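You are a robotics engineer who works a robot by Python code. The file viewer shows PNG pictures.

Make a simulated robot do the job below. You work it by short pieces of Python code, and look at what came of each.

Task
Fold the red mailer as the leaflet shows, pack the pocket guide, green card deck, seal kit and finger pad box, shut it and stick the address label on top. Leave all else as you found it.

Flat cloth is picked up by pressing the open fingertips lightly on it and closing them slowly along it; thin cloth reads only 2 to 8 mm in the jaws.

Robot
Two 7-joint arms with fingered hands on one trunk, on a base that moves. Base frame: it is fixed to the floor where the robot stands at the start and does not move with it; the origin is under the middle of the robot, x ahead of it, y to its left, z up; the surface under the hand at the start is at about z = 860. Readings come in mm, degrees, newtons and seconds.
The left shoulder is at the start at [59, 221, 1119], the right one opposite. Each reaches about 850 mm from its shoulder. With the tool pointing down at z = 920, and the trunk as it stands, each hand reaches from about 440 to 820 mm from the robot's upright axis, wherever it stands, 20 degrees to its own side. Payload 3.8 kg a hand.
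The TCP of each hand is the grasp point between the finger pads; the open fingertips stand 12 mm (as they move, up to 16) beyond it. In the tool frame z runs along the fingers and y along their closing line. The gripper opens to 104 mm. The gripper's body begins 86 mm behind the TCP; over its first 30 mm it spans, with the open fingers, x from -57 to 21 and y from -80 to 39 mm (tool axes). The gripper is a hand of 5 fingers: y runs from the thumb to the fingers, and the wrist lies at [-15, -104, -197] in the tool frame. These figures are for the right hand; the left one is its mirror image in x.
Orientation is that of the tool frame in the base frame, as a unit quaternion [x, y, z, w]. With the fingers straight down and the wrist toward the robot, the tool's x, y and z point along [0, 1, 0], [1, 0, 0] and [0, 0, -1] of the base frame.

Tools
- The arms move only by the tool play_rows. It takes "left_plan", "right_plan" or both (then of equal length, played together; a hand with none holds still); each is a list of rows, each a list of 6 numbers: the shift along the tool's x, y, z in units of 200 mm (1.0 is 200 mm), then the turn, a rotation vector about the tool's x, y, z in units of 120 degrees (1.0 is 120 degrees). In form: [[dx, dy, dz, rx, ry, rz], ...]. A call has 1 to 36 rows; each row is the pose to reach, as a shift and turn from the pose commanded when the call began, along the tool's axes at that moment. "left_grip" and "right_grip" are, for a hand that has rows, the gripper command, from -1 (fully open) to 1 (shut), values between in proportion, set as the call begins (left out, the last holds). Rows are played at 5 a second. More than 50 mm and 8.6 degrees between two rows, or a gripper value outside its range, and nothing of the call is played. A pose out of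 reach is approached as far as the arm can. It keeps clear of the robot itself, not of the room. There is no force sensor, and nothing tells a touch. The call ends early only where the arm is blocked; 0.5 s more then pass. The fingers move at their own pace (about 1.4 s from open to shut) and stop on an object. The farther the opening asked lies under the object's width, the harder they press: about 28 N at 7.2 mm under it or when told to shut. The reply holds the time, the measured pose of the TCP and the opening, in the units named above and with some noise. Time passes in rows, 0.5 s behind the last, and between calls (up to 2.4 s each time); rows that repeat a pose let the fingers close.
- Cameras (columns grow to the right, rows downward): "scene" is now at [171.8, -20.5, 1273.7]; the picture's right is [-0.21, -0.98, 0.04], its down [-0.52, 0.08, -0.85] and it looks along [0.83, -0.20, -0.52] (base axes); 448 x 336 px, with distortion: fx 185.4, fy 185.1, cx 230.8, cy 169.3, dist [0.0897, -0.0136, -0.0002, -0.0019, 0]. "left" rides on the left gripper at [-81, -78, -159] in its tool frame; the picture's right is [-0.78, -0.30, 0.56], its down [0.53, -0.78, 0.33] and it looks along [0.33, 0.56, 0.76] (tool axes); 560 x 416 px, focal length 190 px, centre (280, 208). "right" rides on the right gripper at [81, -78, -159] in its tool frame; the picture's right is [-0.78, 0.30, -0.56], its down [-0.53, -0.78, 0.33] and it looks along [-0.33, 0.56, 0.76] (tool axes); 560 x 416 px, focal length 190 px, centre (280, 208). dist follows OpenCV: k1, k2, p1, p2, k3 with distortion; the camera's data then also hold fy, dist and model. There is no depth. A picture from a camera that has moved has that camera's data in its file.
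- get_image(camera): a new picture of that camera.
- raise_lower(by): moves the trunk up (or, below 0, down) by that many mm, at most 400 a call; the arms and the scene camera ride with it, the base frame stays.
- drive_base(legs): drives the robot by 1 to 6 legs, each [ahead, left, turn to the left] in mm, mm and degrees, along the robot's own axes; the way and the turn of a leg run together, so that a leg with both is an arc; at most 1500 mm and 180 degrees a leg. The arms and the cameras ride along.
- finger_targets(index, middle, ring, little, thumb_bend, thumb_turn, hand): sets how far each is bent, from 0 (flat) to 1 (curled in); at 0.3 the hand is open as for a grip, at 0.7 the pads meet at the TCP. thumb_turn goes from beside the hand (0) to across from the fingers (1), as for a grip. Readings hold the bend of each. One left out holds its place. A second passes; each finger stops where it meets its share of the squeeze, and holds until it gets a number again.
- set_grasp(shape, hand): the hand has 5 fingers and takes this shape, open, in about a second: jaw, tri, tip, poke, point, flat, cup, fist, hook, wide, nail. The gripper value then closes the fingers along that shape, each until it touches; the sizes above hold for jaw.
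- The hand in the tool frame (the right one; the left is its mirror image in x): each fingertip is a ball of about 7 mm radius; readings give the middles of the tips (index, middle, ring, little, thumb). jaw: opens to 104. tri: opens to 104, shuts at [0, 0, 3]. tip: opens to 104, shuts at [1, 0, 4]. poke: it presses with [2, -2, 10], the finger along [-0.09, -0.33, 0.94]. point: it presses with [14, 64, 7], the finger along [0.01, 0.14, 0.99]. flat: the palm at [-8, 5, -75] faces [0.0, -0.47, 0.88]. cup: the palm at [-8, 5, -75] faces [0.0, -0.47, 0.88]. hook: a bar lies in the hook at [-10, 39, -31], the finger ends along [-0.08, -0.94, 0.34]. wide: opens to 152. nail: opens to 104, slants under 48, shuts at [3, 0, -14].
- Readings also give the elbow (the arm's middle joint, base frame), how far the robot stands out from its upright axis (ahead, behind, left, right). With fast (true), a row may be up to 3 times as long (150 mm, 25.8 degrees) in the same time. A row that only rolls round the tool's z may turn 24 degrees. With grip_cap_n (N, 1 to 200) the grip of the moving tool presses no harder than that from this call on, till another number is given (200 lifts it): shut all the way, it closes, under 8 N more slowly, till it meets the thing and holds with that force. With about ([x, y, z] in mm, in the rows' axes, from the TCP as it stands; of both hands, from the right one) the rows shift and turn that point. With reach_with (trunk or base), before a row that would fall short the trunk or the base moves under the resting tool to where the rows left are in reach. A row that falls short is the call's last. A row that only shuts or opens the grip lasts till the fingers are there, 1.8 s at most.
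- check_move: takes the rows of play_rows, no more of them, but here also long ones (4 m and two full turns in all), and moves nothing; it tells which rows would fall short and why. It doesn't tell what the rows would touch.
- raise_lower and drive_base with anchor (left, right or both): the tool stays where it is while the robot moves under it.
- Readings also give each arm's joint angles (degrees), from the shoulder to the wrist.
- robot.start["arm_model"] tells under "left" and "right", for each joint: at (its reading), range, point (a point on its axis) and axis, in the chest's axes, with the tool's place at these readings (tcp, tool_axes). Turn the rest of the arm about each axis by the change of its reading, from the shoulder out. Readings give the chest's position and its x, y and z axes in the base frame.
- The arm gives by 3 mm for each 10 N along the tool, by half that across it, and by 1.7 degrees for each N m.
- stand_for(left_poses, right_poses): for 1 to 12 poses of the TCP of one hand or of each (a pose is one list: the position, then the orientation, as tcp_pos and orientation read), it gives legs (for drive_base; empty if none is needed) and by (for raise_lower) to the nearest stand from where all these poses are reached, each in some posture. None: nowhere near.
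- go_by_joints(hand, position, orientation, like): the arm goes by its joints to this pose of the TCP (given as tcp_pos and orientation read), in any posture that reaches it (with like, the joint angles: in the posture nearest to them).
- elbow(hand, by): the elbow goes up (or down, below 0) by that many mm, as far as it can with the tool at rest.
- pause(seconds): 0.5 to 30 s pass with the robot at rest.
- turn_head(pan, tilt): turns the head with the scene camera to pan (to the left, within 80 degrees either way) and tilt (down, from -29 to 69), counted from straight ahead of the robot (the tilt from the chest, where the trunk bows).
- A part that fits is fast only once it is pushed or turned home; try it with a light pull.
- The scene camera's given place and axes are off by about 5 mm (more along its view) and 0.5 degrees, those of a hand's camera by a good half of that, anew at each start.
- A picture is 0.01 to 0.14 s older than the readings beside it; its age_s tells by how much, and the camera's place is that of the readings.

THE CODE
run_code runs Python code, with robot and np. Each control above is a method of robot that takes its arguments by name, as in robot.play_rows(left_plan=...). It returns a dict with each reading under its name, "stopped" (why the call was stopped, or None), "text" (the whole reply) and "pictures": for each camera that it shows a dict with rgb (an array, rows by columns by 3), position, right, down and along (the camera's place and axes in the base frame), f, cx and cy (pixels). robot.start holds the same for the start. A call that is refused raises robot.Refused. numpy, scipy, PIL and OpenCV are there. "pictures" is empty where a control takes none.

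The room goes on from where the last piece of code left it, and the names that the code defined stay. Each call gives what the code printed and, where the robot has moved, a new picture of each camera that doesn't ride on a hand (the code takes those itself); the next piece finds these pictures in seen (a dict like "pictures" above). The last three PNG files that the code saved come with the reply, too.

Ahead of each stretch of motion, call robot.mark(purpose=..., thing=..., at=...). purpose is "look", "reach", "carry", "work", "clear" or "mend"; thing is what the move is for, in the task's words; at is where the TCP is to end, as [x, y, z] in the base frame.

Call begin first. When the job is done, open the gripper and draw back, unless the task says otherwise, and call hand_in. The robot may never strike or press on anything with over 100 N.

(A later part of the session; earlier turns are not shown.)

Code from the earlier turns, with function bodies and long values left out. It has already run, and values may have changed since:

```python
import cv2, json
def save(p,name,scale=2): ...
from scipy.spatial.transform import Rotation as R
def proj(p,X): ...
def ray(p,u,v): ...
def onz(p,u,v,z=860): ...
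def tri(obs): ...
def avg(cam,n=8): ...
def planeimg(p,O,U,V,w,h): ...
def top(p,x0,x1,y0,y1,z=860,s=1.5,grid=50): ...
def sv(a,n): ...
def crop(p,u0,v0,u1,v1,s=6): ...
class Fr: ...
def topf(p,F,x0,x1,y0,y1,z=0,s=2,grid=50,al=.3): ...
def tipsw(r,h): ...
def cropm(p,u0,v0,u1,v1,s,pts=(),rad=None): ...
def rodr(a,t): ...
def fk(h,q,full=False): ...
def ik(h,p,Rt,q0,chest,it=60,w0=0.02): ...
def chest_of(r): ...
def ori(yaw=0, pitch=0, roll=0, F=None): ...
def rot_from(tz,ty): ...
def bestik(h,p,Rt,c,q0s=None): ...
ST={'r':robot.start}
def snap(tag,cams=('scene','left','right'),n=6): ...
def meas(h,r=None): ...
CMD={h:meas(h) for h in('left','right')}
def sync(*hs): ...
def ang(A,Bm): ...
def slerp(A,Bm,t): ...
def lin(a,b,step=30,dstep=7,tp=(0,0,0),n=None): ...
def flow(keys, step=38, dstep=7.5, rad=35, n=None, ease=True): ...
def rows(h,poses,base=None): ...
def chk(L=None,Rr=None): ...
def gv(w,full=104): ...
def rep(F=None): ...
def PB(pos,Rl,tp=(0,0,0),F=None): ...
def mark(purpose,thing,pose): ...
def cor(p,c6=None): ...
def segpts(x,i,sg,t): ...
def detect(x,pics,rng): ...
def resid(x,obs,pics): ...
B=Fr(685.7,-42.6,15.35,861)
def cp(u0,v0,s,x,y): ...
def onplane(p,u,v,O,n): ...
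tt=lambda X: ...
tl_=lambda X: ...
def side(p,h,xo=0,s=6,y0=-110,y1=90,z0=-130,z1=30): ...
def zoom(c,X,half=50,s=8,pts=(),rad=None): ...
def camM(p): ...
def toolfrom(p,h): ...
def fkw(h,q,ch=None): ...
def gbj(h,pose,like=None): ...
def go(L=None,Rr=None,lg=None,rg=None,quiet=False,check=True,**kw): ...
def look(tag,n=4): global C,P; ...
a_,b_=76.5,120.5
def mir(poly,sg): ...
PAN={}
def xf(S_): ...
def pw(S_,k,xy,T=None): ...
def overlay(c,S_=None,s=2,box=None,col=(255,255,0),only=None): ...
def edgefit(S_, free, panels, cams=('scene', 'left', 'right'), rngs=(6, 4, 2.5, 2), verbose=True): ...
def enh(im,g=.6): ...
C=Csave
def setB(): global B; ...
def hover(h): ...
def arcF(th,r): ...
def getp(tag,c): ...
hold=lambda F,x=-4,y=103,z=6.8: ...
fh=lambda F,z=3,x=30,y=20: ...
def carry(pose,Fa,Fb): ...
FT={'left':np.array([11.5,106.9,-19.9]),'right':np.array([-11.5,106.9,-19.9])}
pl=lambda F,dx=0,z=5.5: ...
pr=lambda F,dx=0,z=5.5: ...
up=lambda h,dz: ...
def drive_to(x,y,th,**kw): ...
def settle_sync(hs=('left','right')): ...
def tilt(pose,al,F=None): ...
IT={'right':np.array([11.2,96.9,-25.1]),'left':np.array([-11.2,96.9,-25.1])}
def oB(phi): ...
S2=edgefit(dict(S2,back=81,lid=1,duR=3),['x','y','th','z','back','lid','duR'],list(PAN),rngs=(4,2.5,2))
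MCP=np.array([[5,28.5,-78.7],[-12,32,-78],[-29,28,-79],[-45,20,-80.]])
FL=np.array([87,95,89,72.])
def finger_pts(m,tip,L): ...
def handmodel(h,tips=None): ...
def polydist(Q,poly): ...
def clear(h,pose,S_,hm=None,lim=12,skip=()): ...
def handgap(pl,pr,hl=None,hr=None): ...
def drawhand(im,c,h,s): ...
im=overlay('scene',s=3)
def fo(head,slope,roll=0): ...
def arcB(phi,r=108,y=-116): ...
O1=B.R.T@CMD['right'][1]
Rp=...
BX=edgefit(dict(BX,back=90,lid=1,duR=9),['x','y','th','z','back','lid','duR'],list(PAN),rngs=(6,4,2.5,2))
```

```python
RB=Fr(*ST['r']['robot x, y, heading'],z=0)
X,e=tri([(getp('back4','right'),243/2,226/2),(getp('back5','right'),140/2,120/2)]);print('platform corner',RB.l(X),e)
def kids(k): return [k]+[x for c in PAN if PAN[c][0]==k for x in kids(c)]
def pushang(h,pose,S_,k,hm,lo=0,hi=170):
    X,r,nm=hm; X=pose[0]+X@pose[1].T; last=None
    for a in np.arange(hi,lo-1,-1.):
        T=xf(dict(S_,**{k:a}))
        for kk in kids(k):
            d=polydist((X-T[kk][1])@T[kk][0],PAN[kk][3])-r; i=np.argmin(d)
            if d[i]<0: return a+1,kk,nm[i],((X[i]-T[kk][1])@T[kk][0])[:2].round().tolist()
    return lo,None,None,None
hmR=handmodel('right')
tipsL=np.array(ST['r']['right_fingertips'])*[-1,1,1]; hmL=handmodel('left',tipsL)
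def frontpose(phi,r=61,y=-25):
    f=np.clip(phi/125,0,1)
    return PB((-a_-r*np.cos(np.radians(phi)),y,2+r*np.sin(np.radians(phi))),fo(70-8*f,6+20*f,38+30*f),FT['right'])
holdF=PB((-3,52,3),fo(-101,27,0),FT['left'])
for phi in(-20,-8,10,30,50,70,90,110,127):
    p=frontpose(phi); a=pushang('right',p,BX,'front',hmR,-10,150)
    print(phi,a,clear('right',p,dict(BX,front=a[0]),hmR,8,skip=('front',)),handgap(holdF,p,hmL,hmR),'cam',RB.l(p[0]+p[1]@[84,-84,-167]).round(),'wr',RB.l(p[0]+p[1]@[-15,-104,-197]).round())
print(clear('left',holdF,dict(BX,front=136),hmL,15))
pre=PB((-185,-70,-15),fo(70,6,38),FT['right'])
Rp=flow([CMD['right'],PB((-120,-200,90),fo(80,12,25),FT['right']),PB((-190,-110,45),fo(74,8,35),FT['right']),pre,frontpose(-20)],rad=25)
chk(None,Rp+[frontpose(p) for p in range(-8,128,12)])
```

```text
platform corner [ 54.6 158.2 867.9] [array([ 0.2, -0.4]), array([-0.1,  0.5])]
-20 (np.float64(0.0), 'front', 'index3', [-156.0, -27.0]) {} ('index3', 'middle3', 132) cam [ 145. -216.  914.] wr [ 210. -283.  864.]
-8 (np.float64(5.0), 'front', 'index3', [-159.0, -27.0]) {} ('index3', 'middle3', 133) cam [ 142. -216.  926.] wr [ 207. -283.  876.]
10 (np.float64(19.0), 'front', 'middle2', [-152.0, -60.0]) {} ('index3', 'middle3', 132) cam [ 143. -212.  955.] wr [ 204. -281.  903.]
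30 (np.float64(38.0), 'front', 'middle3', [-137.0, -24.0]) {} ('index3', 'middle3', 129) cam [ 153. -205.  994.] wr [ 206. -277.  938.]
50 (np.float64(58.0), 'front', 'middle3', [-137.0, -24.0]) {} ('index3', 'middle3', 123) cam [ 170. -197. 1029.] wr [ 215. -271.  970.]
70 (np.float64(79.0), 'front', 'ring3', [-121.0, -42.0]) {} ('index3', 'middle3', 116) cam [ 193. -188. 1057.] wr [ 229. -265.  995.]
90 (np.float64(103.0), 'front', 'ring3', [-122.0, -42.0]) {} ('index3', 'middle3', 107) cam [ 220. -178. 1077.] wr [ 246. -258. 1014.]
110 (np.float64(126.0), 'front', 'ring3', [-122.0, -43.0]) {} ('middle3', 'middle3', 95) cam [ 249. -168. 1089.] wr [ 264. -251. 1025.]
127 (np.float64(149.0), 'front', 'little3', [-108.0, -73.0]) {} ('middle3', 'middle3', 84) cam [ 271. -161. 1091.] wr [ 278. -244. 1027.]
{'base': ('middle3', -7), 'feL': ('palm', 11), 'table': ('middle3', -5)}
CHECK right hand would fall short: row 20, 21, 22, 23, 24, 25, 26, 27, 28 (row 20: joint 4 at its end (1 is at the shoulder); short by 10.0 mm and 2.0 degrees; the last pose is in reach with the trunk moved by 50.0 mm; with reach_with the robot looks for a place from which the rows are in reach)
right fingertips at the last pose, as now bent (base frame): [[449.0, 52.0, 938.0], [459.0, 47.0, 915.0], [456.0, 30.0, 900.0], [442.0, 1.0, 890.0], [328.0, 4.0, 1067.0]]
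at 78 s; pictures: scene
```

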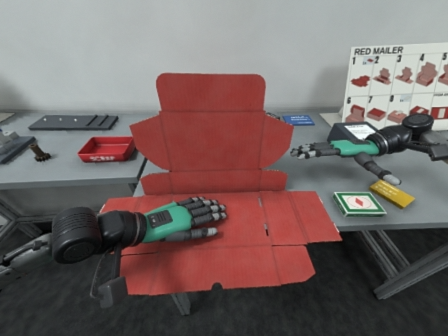

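```python
Lp=flow([CMD['left'],PB((35,10,42),fo(-72,27,0),FT['left'])],step=14)
Lp=lin(CMD['left'],up('left',14),7)+flow([up('left',14),PB((35,10,45),fo(-72,27,0),FT['left'])],step=16)
print(clear('left',Lp[-1],BX))
mark('reach','red mailer front wall',holdF)
go(Lp,None,quiet=True)
ST['r']=robot.finger_targets(hand='left',thumb_bend=0,thumb_turn=0)
X=B.w([-510,0,0]); drive_to(X[0],X[1],-4.0)
settle_sync()
look('stand4')
BX=edgefit(BX,['x','y','th','z','back','lid'],list(PAN));setB()
hmL=handmodel('left');print(ST['r']['left_fingertips'])
def frontpose(phi,r=61,y=-25):
    f=np.clip(phi/125,0,1)
    return PB((-a_-r*np.cos(np.radians(phi)),y,2+r*np.sin(np.radians(phi))),fo(70-8*f,6+20*f,36+58*f),FT['right'])
hf=lambda z: PB((-3,52,z),fo(-101,27,0),FT['left'])
Rp=flow([CMD['right'],PB((-120,-200,90),fo(80,12,25),FT['right']),PB((-190,-110,45),fo(74,8,35),FT['right']),PB((-185,-60,-18),fo(70,6,36),FT['right']),frontpose(-22)],rad=25)
Lp=flow([CMD['left'],hf(35),hf(13)],n=len(Rp)-4,rad=15)+[hf(z) for z in(8,4,0,-2)]
for p in Rp[::2]: print(clear('right',p,BX,hmR,10),end=' ')
for p in Lp[::3]: print(clear('left',p,BX,hmL,8),end=' ')
for phi in(60,90,110,120,125): print(phi,pushang('right',frontpose(phi),BX,'front',hmR,-10,155))
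chk(None,Rp[::2]+[frontpose(p) for p in range(-8,128,12)])
```

```text
{'back': ('little3', 10)}
[-4.7, 109.4, -4.1] None
left cam-read [-1.3  1.1 -1.8]
right cam-read [0.1 0.8 0.1]
fit {'x': 501.3, 'y': 74.1, 'th': -4.0, 'z': 862.1, 'back': 80.7, 'lid': 0.0} n 379 med 0.20 {'base': 3, 'front': 22, 'back': 3, 'lid': 15, 'tuck': 67, 'feL': 15, 'beL': 27, 'soL': 6, 'stL': 4, 'siL': 17, 'duL': 36, 'feR': 11, 'beR': 27, 'soR': 3, 'stR': 1, 'siR': 67, 'duR': 55}
[[-12.0, 96.6, -25.3], [11.2, 106.2, -19.6], [32.6, 98.3, -23.4], [54.1, 75.5, -36.8], [-107.0, -47.0, -90.2]]
{} {} {} {} {} {} {} {'front': ('index3', 2)} {} {} {} {} {'base': ('middle3', -6), 'table': ('middle3', -3)} 60 (np.float64(69.0), 'front', 'middle3', [-137.0, -24.0])
90 (np.float64(99.0), 'front', 'middle3', [-137.0, -24.0])
110 (np.float64(119.0), 'front', 'middle3', [-137.0, -24.0])
120 (np.float64(130.0), 'front', 'ring3', [-119.0, -39.0])
125 (np.float64(136.0), 'front', 'ring3', [-119.0, -39.0])
CHECK every row is in reach
right fingertips at the last pose, as now bent (base frame): [[454.0, 53.0, 940.0], [455.0, 52.0, 915.0], [443.0, 40.0, 900.0], [421.0, 16.0, 890.0], [372.0, -5.0, 1093.0]]
at 82 s; pictures: scene
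```

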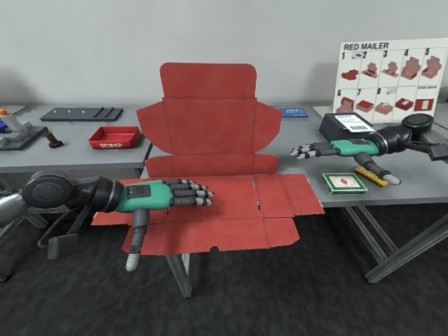

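```python
Rp=flow([CMD['right'],PB((-120,-200,90),fo(80,12,25),FT['right']),PB((-195,-110,40),fo(74,8,35),FT['right']),PB((-190,-60,-26),fo(70,6,36),FT['right']),frontpose(-22)],rad=25)
Lp=flow([CMD['left'],hf(35),hf(13)],n=len(Rp)-4,rad=15)+[hf(z) for z in(8,4,0,-2)]
mark('reach','red mailer front wall',Rp[-1])
go(Lp,Rp)
Rp=[frontpose(p) for p in(-16,-9,-1,8,18,28,38,48,56,61)]
mark('work','red mailer front wall',frontpose(124))
go(None,Rp)
look('front1')
S1=edgefit(dict(BX,front=66),['x','y','th','z','ry','back','front'],list(PAN),rngs=(9,6,4,2.5,2))
sv(overlay('scene',S1,s=3),'a.png');sv(overlay('left',S1),'c.png')
```

```text
left tcp [  3.7 151.8 -42.1] err [-0.9  0.5  5.1] ang 1.2 w 169.1 q [ 54  41 -41  79 106 -85 -79] el [-270.  395.  104.]
    tips [[-24.5, 68.6, 8.0], [-4.5, 52.3, 9.2], [19.2, 58.9, 8.9], [44.6, 79.6, 13.6], [-89.1, 239.6, 31.9]] bend [0.0, 0.0, 0.0, 0.0, 0.0, 0.03]
right tcp [-215.5  -76.2  -75.4] err [-1.5 -2.2  0.2] ang 0.1 w 168.3 q [-19  38  -4 125 102 -55 -44] el [-535. -401.   42.]
    tips [[-157.5, -29.4, -7.9], [-135.4, -26.6, -20.7], [-124.2, -42.5, -33.4], [-118.5, -72.3, -48.5], [-305.5, -133.2, 26.8]] bend [0.0, 0.0, 0.0, 0.0, 0.0, 0.01]
t 86.8 stopped None chest [17.0, 103.9, 1124.8]
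left tcp [  4.6 151.  -40.6] err [-0.  -0.2  6.6] ang 1.7 w 170.1 q [ 54  41 -41  79 106 -85 -79] el [-270.  395.  104.]
    tips [[-22.2, 66.0, 14.0], [-1.5, 50.7, 13.4], [20.1, 57.3, 12.0], [46.3, 79.5, 15.2], [-88.5, 238.6, 33.4]] bend [0.0, 0.0, 0.0, 0.0, 0.0, 0.03]
right tcp [-211.6  -58.    48.2] err [-1.5 -0.   0. ] ang 0.5 w 168.3 q [-12  50   0 141  96 -51  16] el [-489. -449.   78.]
    tips [[-121.0, -25.3, 77.2], [-113.1, -25.2, 49.8], [-107.2, -41.6, 38.8], [-114.8, -70.8, 23.4], [-247.8, -107.2, 182.6]] bend [0.0, 0.03, 0.0, 0.0, 0.0, 0.01]
t 89.2 stopped None chest [16.9, 104.2, 1124.9]
fit {'x': 506.4, 'y': 70.9, 'th': -2.2, 'z': 864.3, 'ry': 1.9, 'back': 78.6, 'front': 54.0} n 314 med 0.21 {'base': 17, 'front': 32, 'back': 6, 'lid': 5, 'tuck': 34, 'feL': 9, 'beL': 14, 'soL': 4, 'stL': 1, 'siL': 9, 'duL': 31, 'feR': 16, 'beR': 31, 'soR': 5, 'stR': 1, 'siR': 57, 'duR': 42}
at 89 s; pictures: scene, a.png, c.png
```

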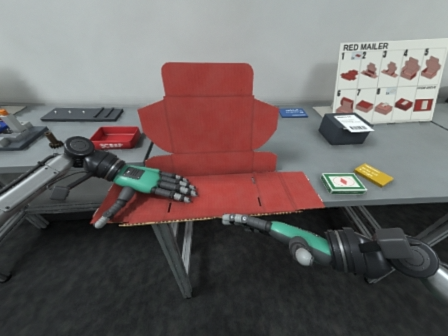

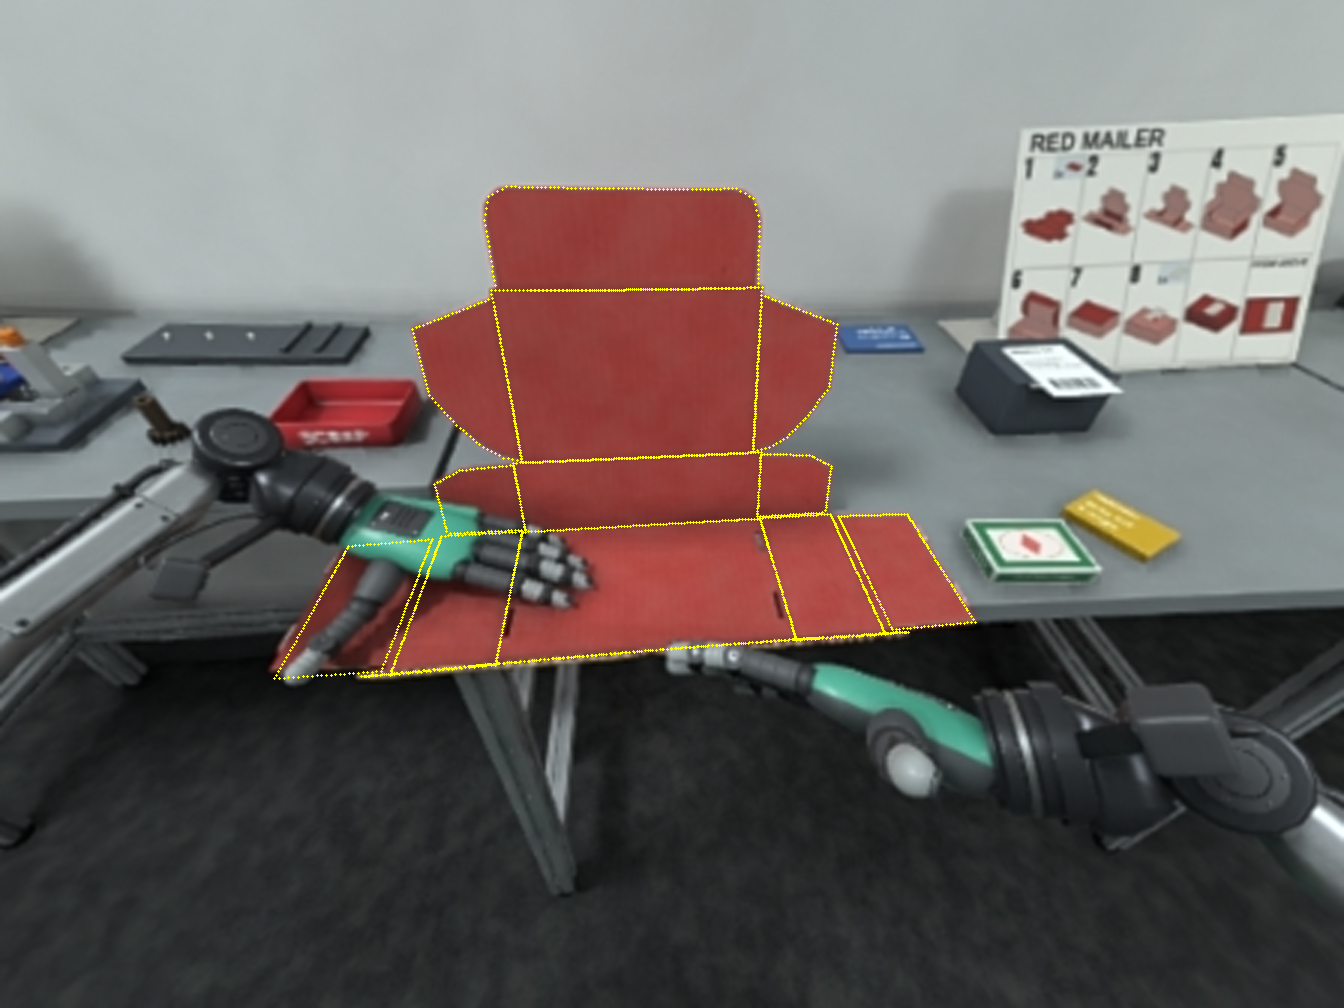

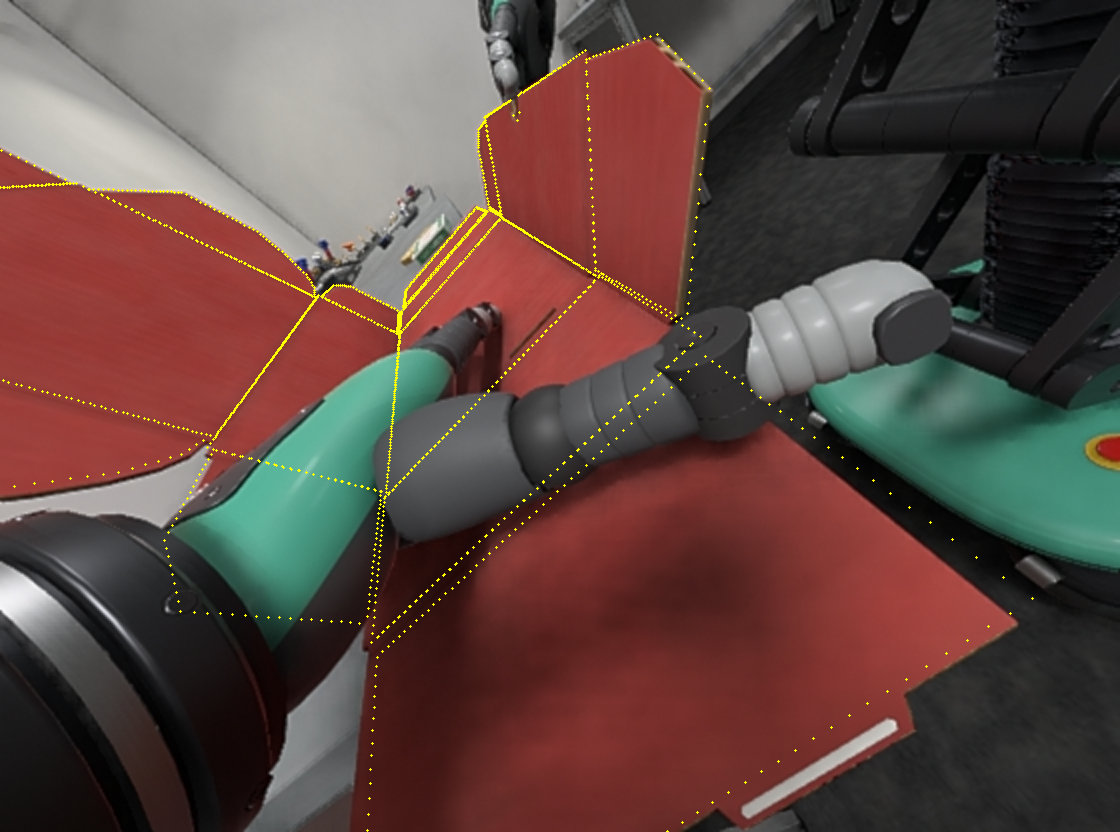

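```python
BX=dict(S1,ry=0,z=862.5);setB()
print(B.l(CMD['right'][0]+CMD['right'][1]@FT['right']))
Rp=[frontpose(p,60,y) for p,y in((62,-18),(68,-8),(75,3),(83,14),(91,23),(99,29),(107,32),(114,32),(119,32))]
go(None,Rp)
look('front2')
S1=edgefit(dict(BX,front=115),['x','y','th','z','ry','back','front'],list(PAN),rngs=(12,9,6,4,2.5,2))
sv(overlay('scene',S1,s=3),'a.png');sv(overlay('left',S1),'c.png')
```

```text
[-112.   -18.6   55.4]
left tcp [  4.  153.9 -40.9] err [-0.1 -0.1  6.3] ang 1.6 w 169.0 q [ 54  41 -41  79 106 -85 -79] el [-263.  407.  104.]
    tips [[-25.6, 71.8, 9.6], [-4.9, 55.9, 9.0], [17.5, 60.7, 9.8], [43.4, 81.1, 15.0], [-86.8, 244.0, 32.9]] bend [0.0, 0.0, 0.0, 0.0, 0.0, 0.03]
right tcp [-150.1   22.5   97.6] err [-1.7  0.5  2.4] ang 0.5 w 168.3 q [ 22  42 -24 133  80 -58  67] el [-392. -394.   42.]
    tips [[-51.1, 32.4, 82.9], [-56.1, 33.7, 56.4], [-62.3, 19.1, 42.5], [-79.7, -7.6, 32.1], [-134.5, -31.6, 234.1]] bend [0.0, 0.03, 0.02, 0.0, 0.0, 0.01]
t 91.6 stopped None chest [16.5, 104.3, 1124.9]
fit {'x': 508.6, 'y': 72.9, 'th': -2.4, 'z': 861.6, 'ry': -0.1, 'back': 79.8, 'front': 119.2} n 342 med 0.21 {'base': 27, 'front': 64, 'back': 3, 'lid': 9, 'tuck': 34, 'feL': 13, 'beL': 24, 'soL': 3, 'stL': 0, 'siL': 17, 'duL': 29, 'feR': 14, 'beR': 26, 'soR': 11, 'stR': 2, 'siR': 26, 'duR': 40}
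at 92 s; pictures: scene, a.png, c.png
```

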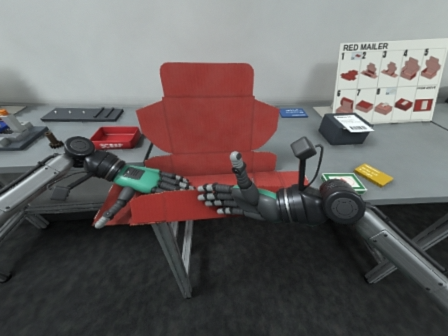

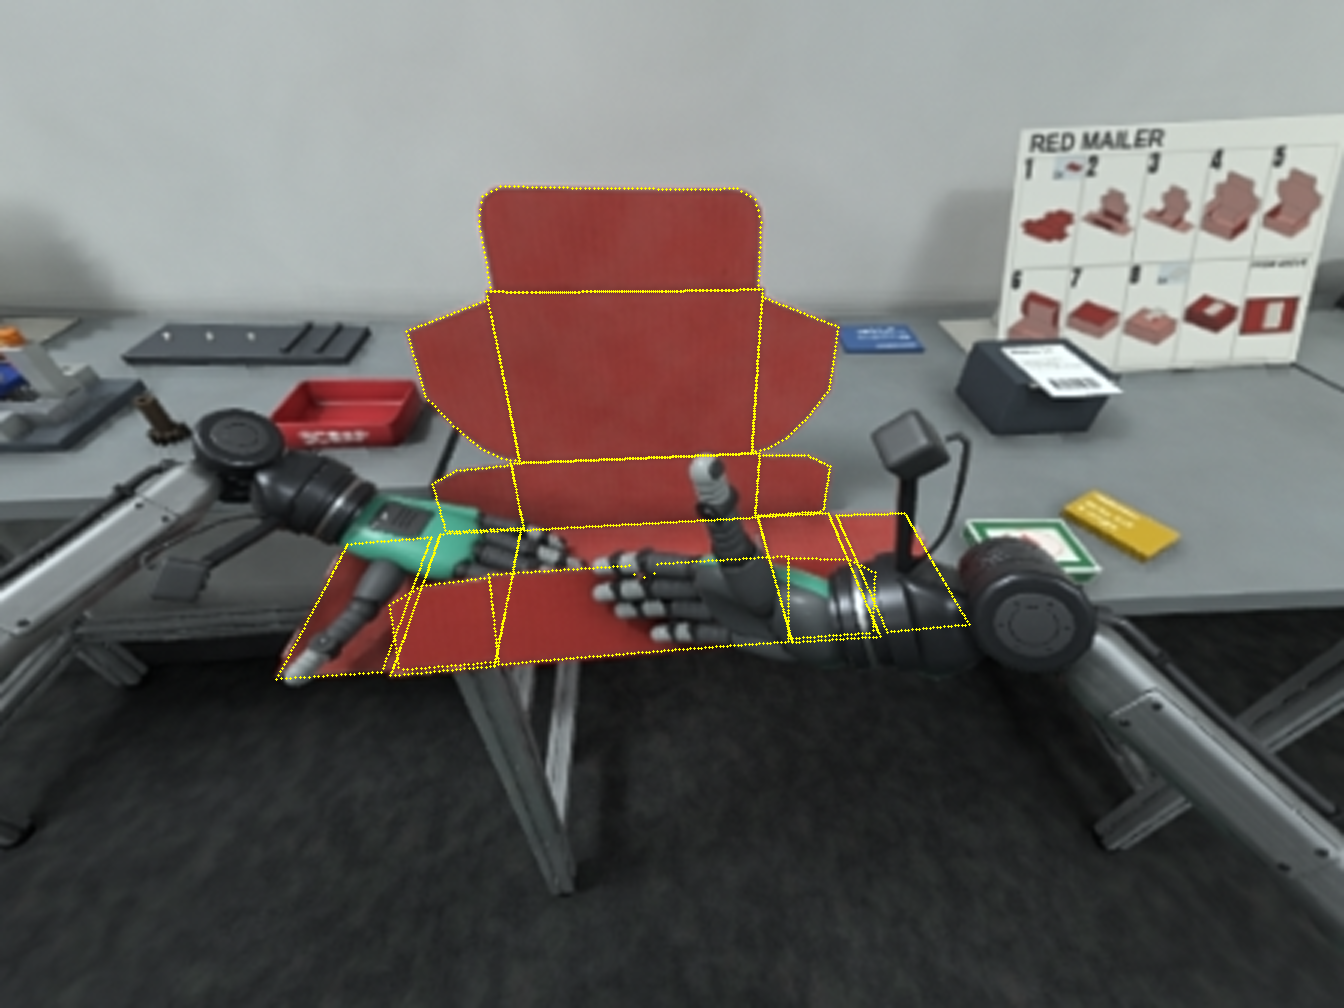

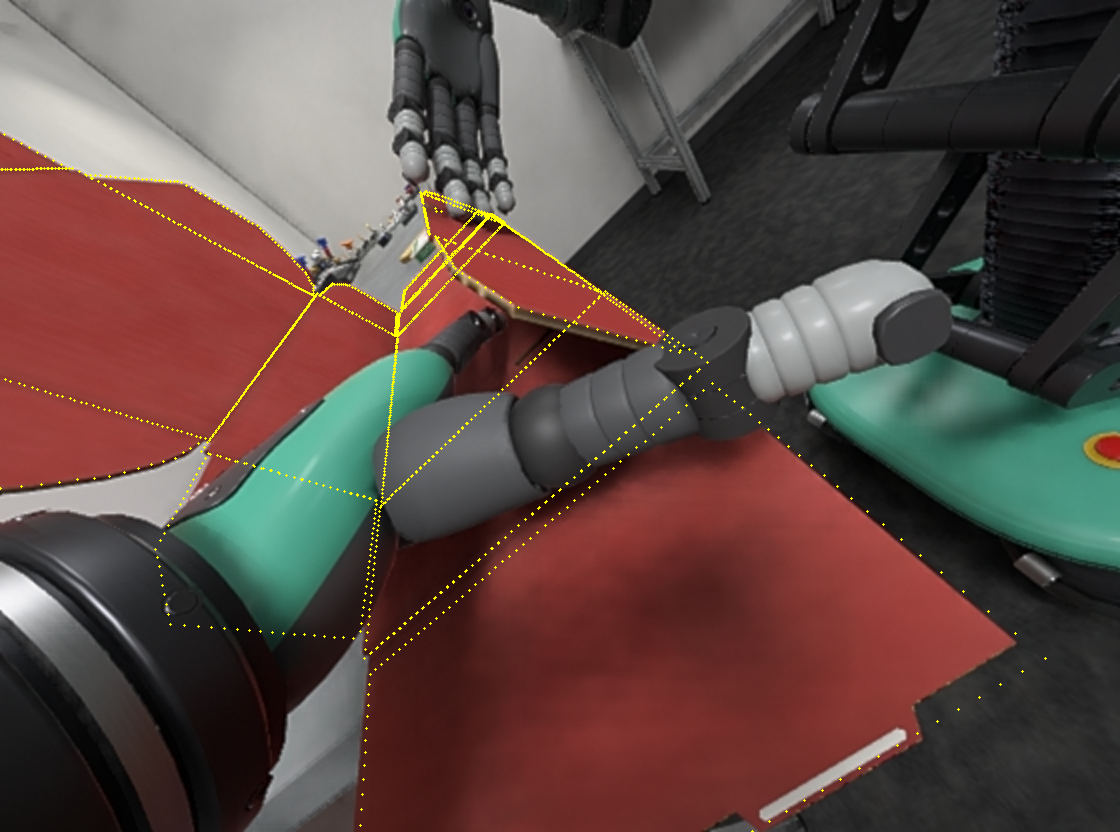

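```python
print([ (a,clear('left',meas('left'),dict(S1,front=a),None,10,skip=('base',))) for a in(130,135,140)])
def fp2(phi,r=60,y=32):
    f=np.clip((phi-119)/18,0,1)
    return PB((-a_-r*np.cos(np.radians(phi)),y,2+r*np.sin(np.radians(phi))),fo(62.4,25+2*f,91+13*f),FT['right'])
print(pushang('right',fp2(137),S1,'front',hmR,100,165),handgap(meas('left'),fp2(137)))
Rp=[fp2(p) for p in(124,130,135,137,137,134,126)]+[frontpose(p,60,y) for p,y in((114,30),(100,24),(86,14),(74,0),(66,-15))]
go(None,Rp)
look('front3')
S1=edgefit(dict(S1,front=88),['x','y','th','z','back','front'],list(PAN),rngs=(12,9,6,4,2.5,2))
sv(overlay('scene',S1,s=3),'a.png');sv(overlay('left',S1),'c.png')
```

```text
[(130, {'table': ('middle3', 2)}), (135, {'feL': ('palm', 8), 'table': ('middle3', 2)}), (140, {'front': ('index1', 8), 'feL': ('palm', 4), 'table': ('middle3', 2)})]
(np.float64(147.0), 'front', 'ring3', [-115.0, 18.0]) ('index3', 'middle3', 38)
left tcp [  4.5 154.  -41. ] err [ 0.4 -0.1  6.2] ang 1.5 w 168.9 q [ 54  41 -41  79 106 -85 -79] el [-263.  407.  104.]
    tips [[-25.4, 72.0, 9.1], [-5.6, 55.5, 7.7], [18.8, 60.7, 9.1], [44.0, 81.0, 14.7], [-85.8, 244.2, 33.1]] bend [0.0, 0.0, 0.0, 0.0, 0.0, 0.03]
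right tcp [-207.   -46.1   55.8] err [-1.4  0.1  2. ] ang 0.3 w 168.3 q [ -5  52  -4 138  98 -52  18] el [-484. -437.   75.]
    tips [[-115.1, -14.9, 82.0], [-104.3, -15.0, 59.7], [-103.3, -31.6, 41.5], [-111.3, -60.2, 27.8], [-239.5, -95.5, 191.1]] bend [0.0, 0.0, 0.0, 0.0, 0.0, 0.01]
t 94.6 stopped None chest [17.4, 104.5, 1124.9]
fit {'x': 507.3, 'y': 73.0, 'th': -2.3, 'z': 861.8, 'back': 79.5, 'front': 90.1} n 345 med 0.24 {'base': 11, 'front': 50, 'back': 7, 'lid': 5, 'tuck': 34, 'feL': 17, 'beL': 13, 'soL': 5, 'stL': 0, 'siL': 19, 'duL': 32, 'feR': 20, 'beR': 28, 'soR': 10, 'stR': 1, 'siR': 52, 'duR': 41}
at 95 s; pictures: scene, a.png, c.png
```

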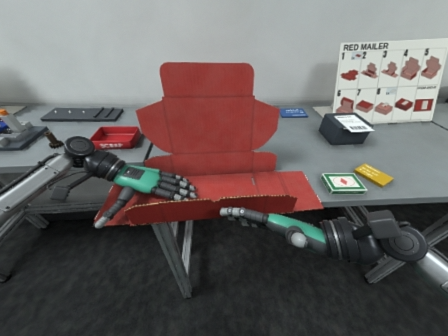

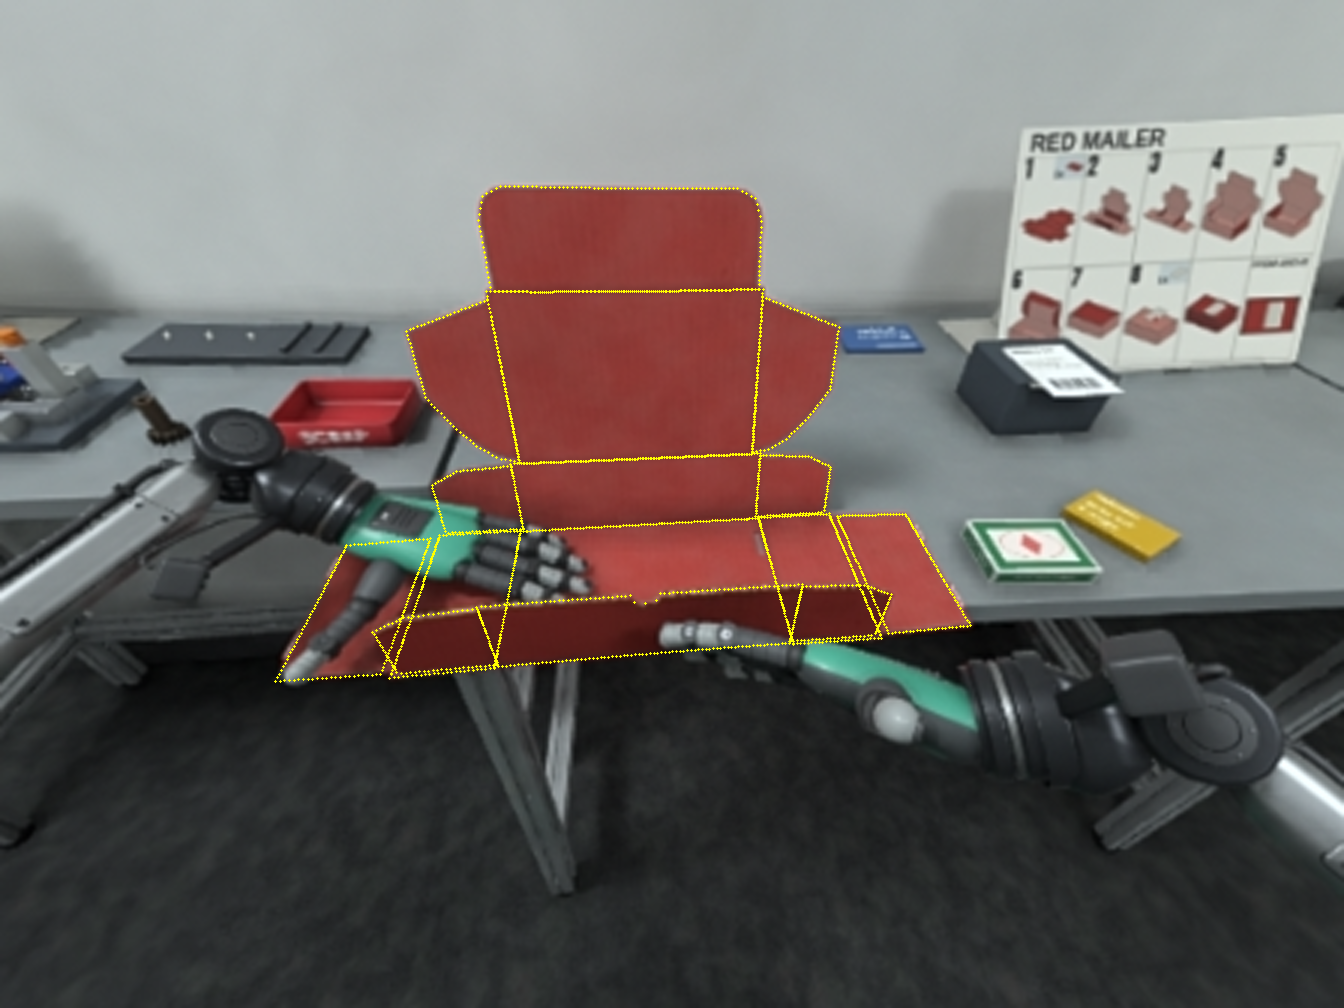

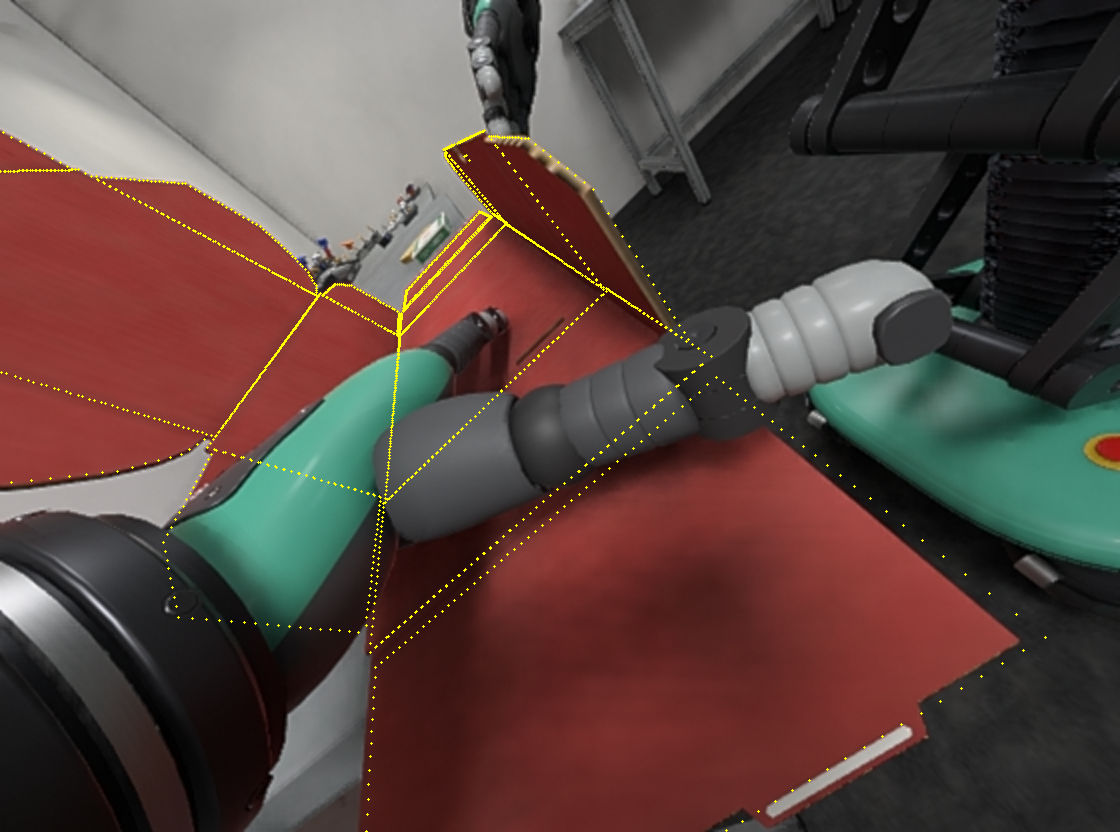

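```python
BX=dict(S1,z=862.3);setB()
SG={'right':-1,'left':1}
def hsk(h,head,slope,roll):  # mirrored flat-hand orientation, given as for the right hand
    return fo(head,slope,roll) if h=='right' else fo(-head,slope,-roll)
def earpose(h,which,beta,r=52,z=49,off=8,S_=None):
    S_=S_ or BX; sg=SG[h]; k=('fe' if which=='f' else 'be')+('R' if h=='right' else 'L')
    xs=-(a_+z) if which=='f' else a_+z
    X=pw(dict(S_,**{k:beta}),k,[xs,sg*(117.5+r),-off-2])
    f=np.clip(beta/130,0,1)
    O=hsk(h,62+36*f,22,84) if which=='f' else hsk(h,88-14*f,24,84)
    Rm=B.R@O; return (X-Rm@FT[h],Rm)
for wh,k in(('f','feR'),('b','beR')):
    for b in(-12,0,30,60,90,115,135):
        p=earpose('right',wh,b,z=49 if wh=='f' else 45); a=pushang('right',p,BX,k,hmR,-10,160)
        print(wh,b,B.l(p[0]+p[1]@FT['right']).round(),a,clear('right',p,BX,hmR,8,skip=(k,)))
Lp=flow([CMD['left'],up('left',25),PB((-3,70,78),ori(-90,2,3))],step=20,rad=15)
Rp=flow([CMD['right'],PB((-112,-120,56),fo(64,20,78),FT['right']),earpose('right','f',-12)],n=len(Lp))
print([clear('left',p,BX,hmL,8) for p in Lp[1:]]);print([clear('right',p,BX,hmR,8) for p in Rp])
chk(Lp,Rp+[earpose('right','f',b) for b in(30,60,90,135)]+[earpose('right','b',b,z=45) for b in(-15,60,135)])
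```

```text
f -12 [ -97. -166.   51.] (-10, None, None, None) {}
f 0 [ -87. -170.   51.] (np.float64(-1.0), 'feR', 'middle3', [-126.0, -169.0]) {}
f 30 [ -59. -168.   51.] (np.float64(29.0), 'feR', 'middle3', [-126.0, -169.0]) {}
f 60 [ -37. -152.   51.] (np.float64(60.0), 'feR', 'middle3', [-126.0, -169.0]) {}
f 90 [ -25. -127.   51.] (np.float64(90.0), 'feR', 'middle3', [-126.0, -169.0]) {}
f 115 [ -25. -105.   51.] (np.float64(115.0), 'feR', 'middle3', [-126.0, -169.0]) {}
f 135 [-33. -88.  51.] (np.float64(135.0), 'feR', 'middle3', [-126.0, -169.0]) {}
b -12 [ 105. -166.   43.] (np.float64(-2.0), 'beR', 'index3', [146.0, -168.0]) {}
b 0 [  94. -170.   45.] (np.float64(10.0), 'beR', 'index3', [146.0, -170.0]) {}
b 30 [  68. -168.   50.] (np.float64(37.0), 'beR', 'index3', [146.0, -174.0]) {}
b 60 [  45. -152.   54.] (np.float64(62.0), 'beR', 'index3', [146.0, -178.0]) {}
b 90 [  33. -128.   56.] (np.float64(90.0), 'beR', 'middle3', [122.0, -170.0]) {}
b 115 [  34. -105.   56.] (np.float64(115.0), 'beR', 'middle3', [122.0, -170.0]) {}
b 135 [ 42. -88.  55.] (np.float64(134.0), 'beR', 'middle3', [122.0, -171.0]) {}
[{}, {}, {}, {}, {}, {}, {}, {}, {}]
[{}, {}, {}, {}, {}, {}, {}, {}, {}, {}]
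CHECK every row is in reach
left fingertips at the last pose, as now bent (base frame): [[489.0, 48.0, 967.0], [512.0, 36.0, 964.0], [535.0, 45.0, 969.0], [555.0, 67.0, 982.0], [397.0, 197.0, 1021.0]]
right fingertips at the last pose, as now bent (base frame): [[538.0, -15.0, 942.0], [543.0, -16.0, 917.0], [537.0, -32.0, 900.0], [525.0, -61.0, 889.0], [454.0, -94.0, 1085.0]]
at 95 s; pictures: scene
```

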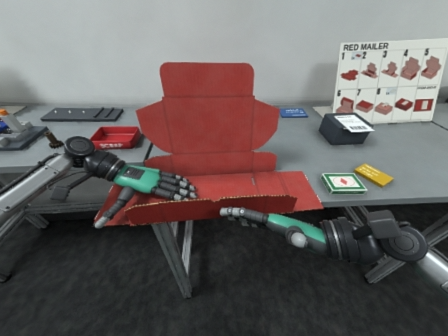

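```python
mark('reach','red mailer right front ear',Rp[-1])
go(Lp,Rp,quiet=True)
ST['r']=robot.set_grasp(shape='jaw',hand='left')
OJ=ori(-90,0.5,5)
hj=lambda z,x=-8,y=52: PB((x,y,z),OJ)
Lp=flow([CMD['left'],hj(40),hj(22)],step=14,rad=10)
go(Lp,None,lg=gv(84))
print(ST['r']['left_fingertips'])
look('hold2')
BX=edgefit(BX,['x','y','th','z','back','front'],list(PAN));setB()
print(clear('left',meas('left'),BX,None,20))
sv(overlay('scene',s=3),'a.png')
```

```text
left tcp [-7.9 51.7 21.8] err [ 0.1 -0.3 -0.2] ang 0.2 w 83.8 q [ 64  38 -50 101  84 -76 -40] el [-233.  387.  127.]
    tips [[-13.6, 2.8, 17.9], [3.1, 2.8, 19.9], [18.8, 2.2, 24.1], [34.8, 1.6, 42.4], [-7.7, 101.4, 17.9]] bend [0.38, 0.38, 0.37, 0.39, 0.38, 0.99]
right tcp [-200.7 -179.    79.4] err [1.3 1.5 0.6] ang 0.2 w 168.3 q [-25  51  30 131 118 -69  22] el [-542. -441.  104.]
    tips [[-101.2, -164.2, 77.7], [-97.5, -164.4, 53.3], [-104.5, -179.7, 35.3], [-120.8, -205.8, 24.0], [-200.4, -231.7, 217.3]] bend [0.0, 0.0, 0.0, 0.0, 0.0, 0.01]
t 100.1 stopped None chest [17.1, 104.9, 1125.3]
[[-6.1, 48.9, 4.0], [10.8, 48.9, 3.5], [26.8, 49.5, 0.7], [44.3, 50.4, -16.1], [-0.1, -49.7, 3.3]]
fit {'x': 507.0, 'y': 72.1, 'th': -2.0, 'z': 861.7, 'back': 78.8, 'front': 92.4} n 353 med 0.22 {'base': 29, 'front': 28, 'back': 0, 'lid': 11, 'tuck': 34, 'feL': 12, 'beL': 10, 'soL': 8, 'stL': 0, 'siL': 21, 'duL': 29, 'feR': 8, 'beR': 44, 'soR': 7, 'stR': 0, 'siR': 73, 'duR': 39}
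{'base': ('thumb3', 8), 'soL': ('thumb3', 16), 'table': ('thumb3', 10)}
at 100 s; pictures: scene, a.png
```

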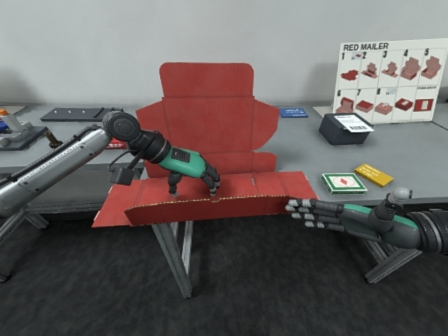

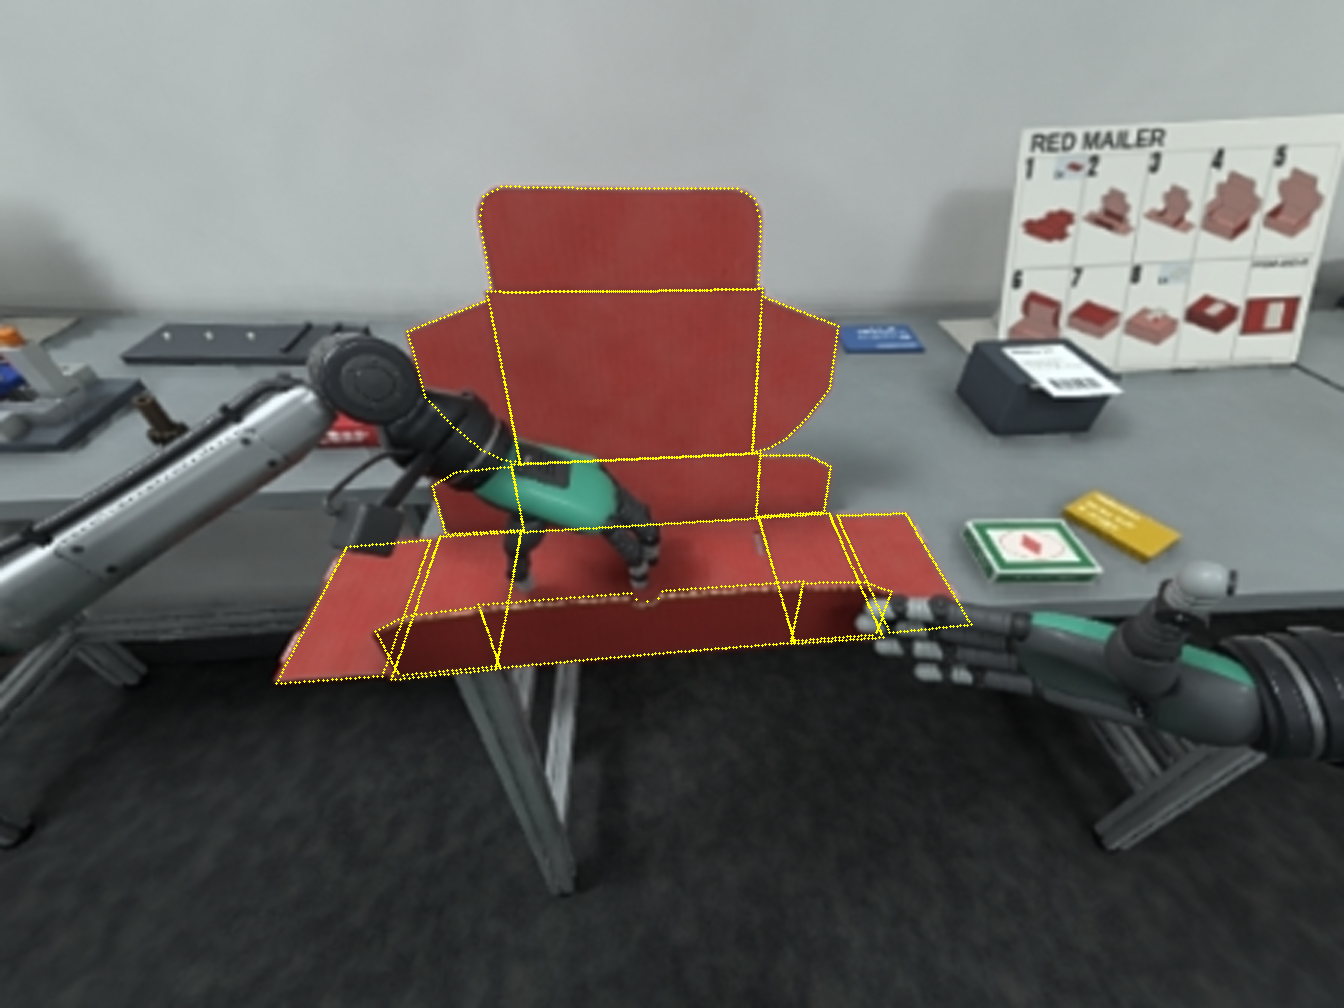

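```python
go([hj(z) for z in(16,12,9,7.5)],None)
Rp=[earpose('right','f',b) for b in(-5,6,20,35,50,65,80,95,108,120,128,131,131)]
mark('work','red mailer right front ear',Rp[-1])
go(None,Rp)
look('ear1')
S1=edgefit(dict(BX,feR=125),['x','y','th','front','feR'],list(PAN),rngs=(6,4,2.5,2))
sv(overlay('scene',S1,s=3),'a.png');sv(overlay('left',S1),'b.png');sv(overlay('right',S1),'c.png')
```

```text
left tcp [-9.2 52.3 14.1] err [-1.2  0.3  6.6] ang 0.6 w 83.7 q [ 62  38 -51 101  83 -75 -40] el [-234.  386.  123.]
    tips [[-14.2, 4.7, 10.1], [2.1, 3.5, 12.3], [17.8, 3.0, 16.6], [33.7, 2.4, 34.9], [-10.0, 103.5, 10.2]] bend [0.38, 0.38, 0.37, 0.39, 0.38, 0.99]
right tcp [-204.2 -176.7   79.3] err [-1.5  1.7  0.5] ang 0.2 w 168.3 q [-25  51  30 130 118 -69  22] el [-544. -437.  104.]
    tips [[-104.7, -162.4, 77.6], [-101.0, -162.7, 53.2], [-108.1, -177.9, 35.2], [-124.6, -203.9, 23.9], [-203.7, -229.3, 216.7]] bend [0.0, 0.0, 0.0, 0.0, 0.0, 0.01]
t 101.4 stopped None chest [16.6, 105.1, 1126.6]
left tcp [-7.5 52.  13.8] err [ 0.5 -0.   6.3] ang 0.5 w 78.9 q [ 63  38 -52 101  83 -74 -40] el [-233.  387.  129.]
    tips [[-11.8, 3.8, 10.7], [3.4, 3.9, 11.1], [19.2, 2.5, 16.1], [35.0, 1.7, 34.5], [-5.0, 100.0, 10.5]] bend [0.39, 0.39, 0.37, 0.39, 0.4, 0.99]
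right tcp [-108.3 -163.6   78.1] err [-3.1  0.4  1.7] ang 0.1 w 168.3 q [  45   44  -27   86  121 -101    9] el [-320. -406.   94.]
    tips [[-36.6, -93.1, 76.1], [-32.9, -90.4, 50.7], [-31.9, -108.3, 34.4], [-28.3, -138.3, 22.3], [-76.0, -205.9, 215.3]] bend [0.0, 0.0, 0.01, 0.0, 0.0, 0.01]
t 104.2 stopped None chest [16.9, 104.8, 1126.4]
fit {'x': 510.7, 'y': 70.9, 'th': -2.3, 'front': 90.6, 'feR': 135.4} n 64 med 0.99 {'base': 10, 'front': 9, 'back': 0, 'lid': 13, 'tuck': 11, 'feL': 2, 'beL': 2, 'soL': 3, 'stL': 0, 'siL': 1, 'duL': 0, 'feR': 3, 'beR': 5, 'soR': 0, 'stR': 0, 'siR': 3, 'duR': 2}
at 104 s; pictures: scene, a.png, b.png, c.png
```

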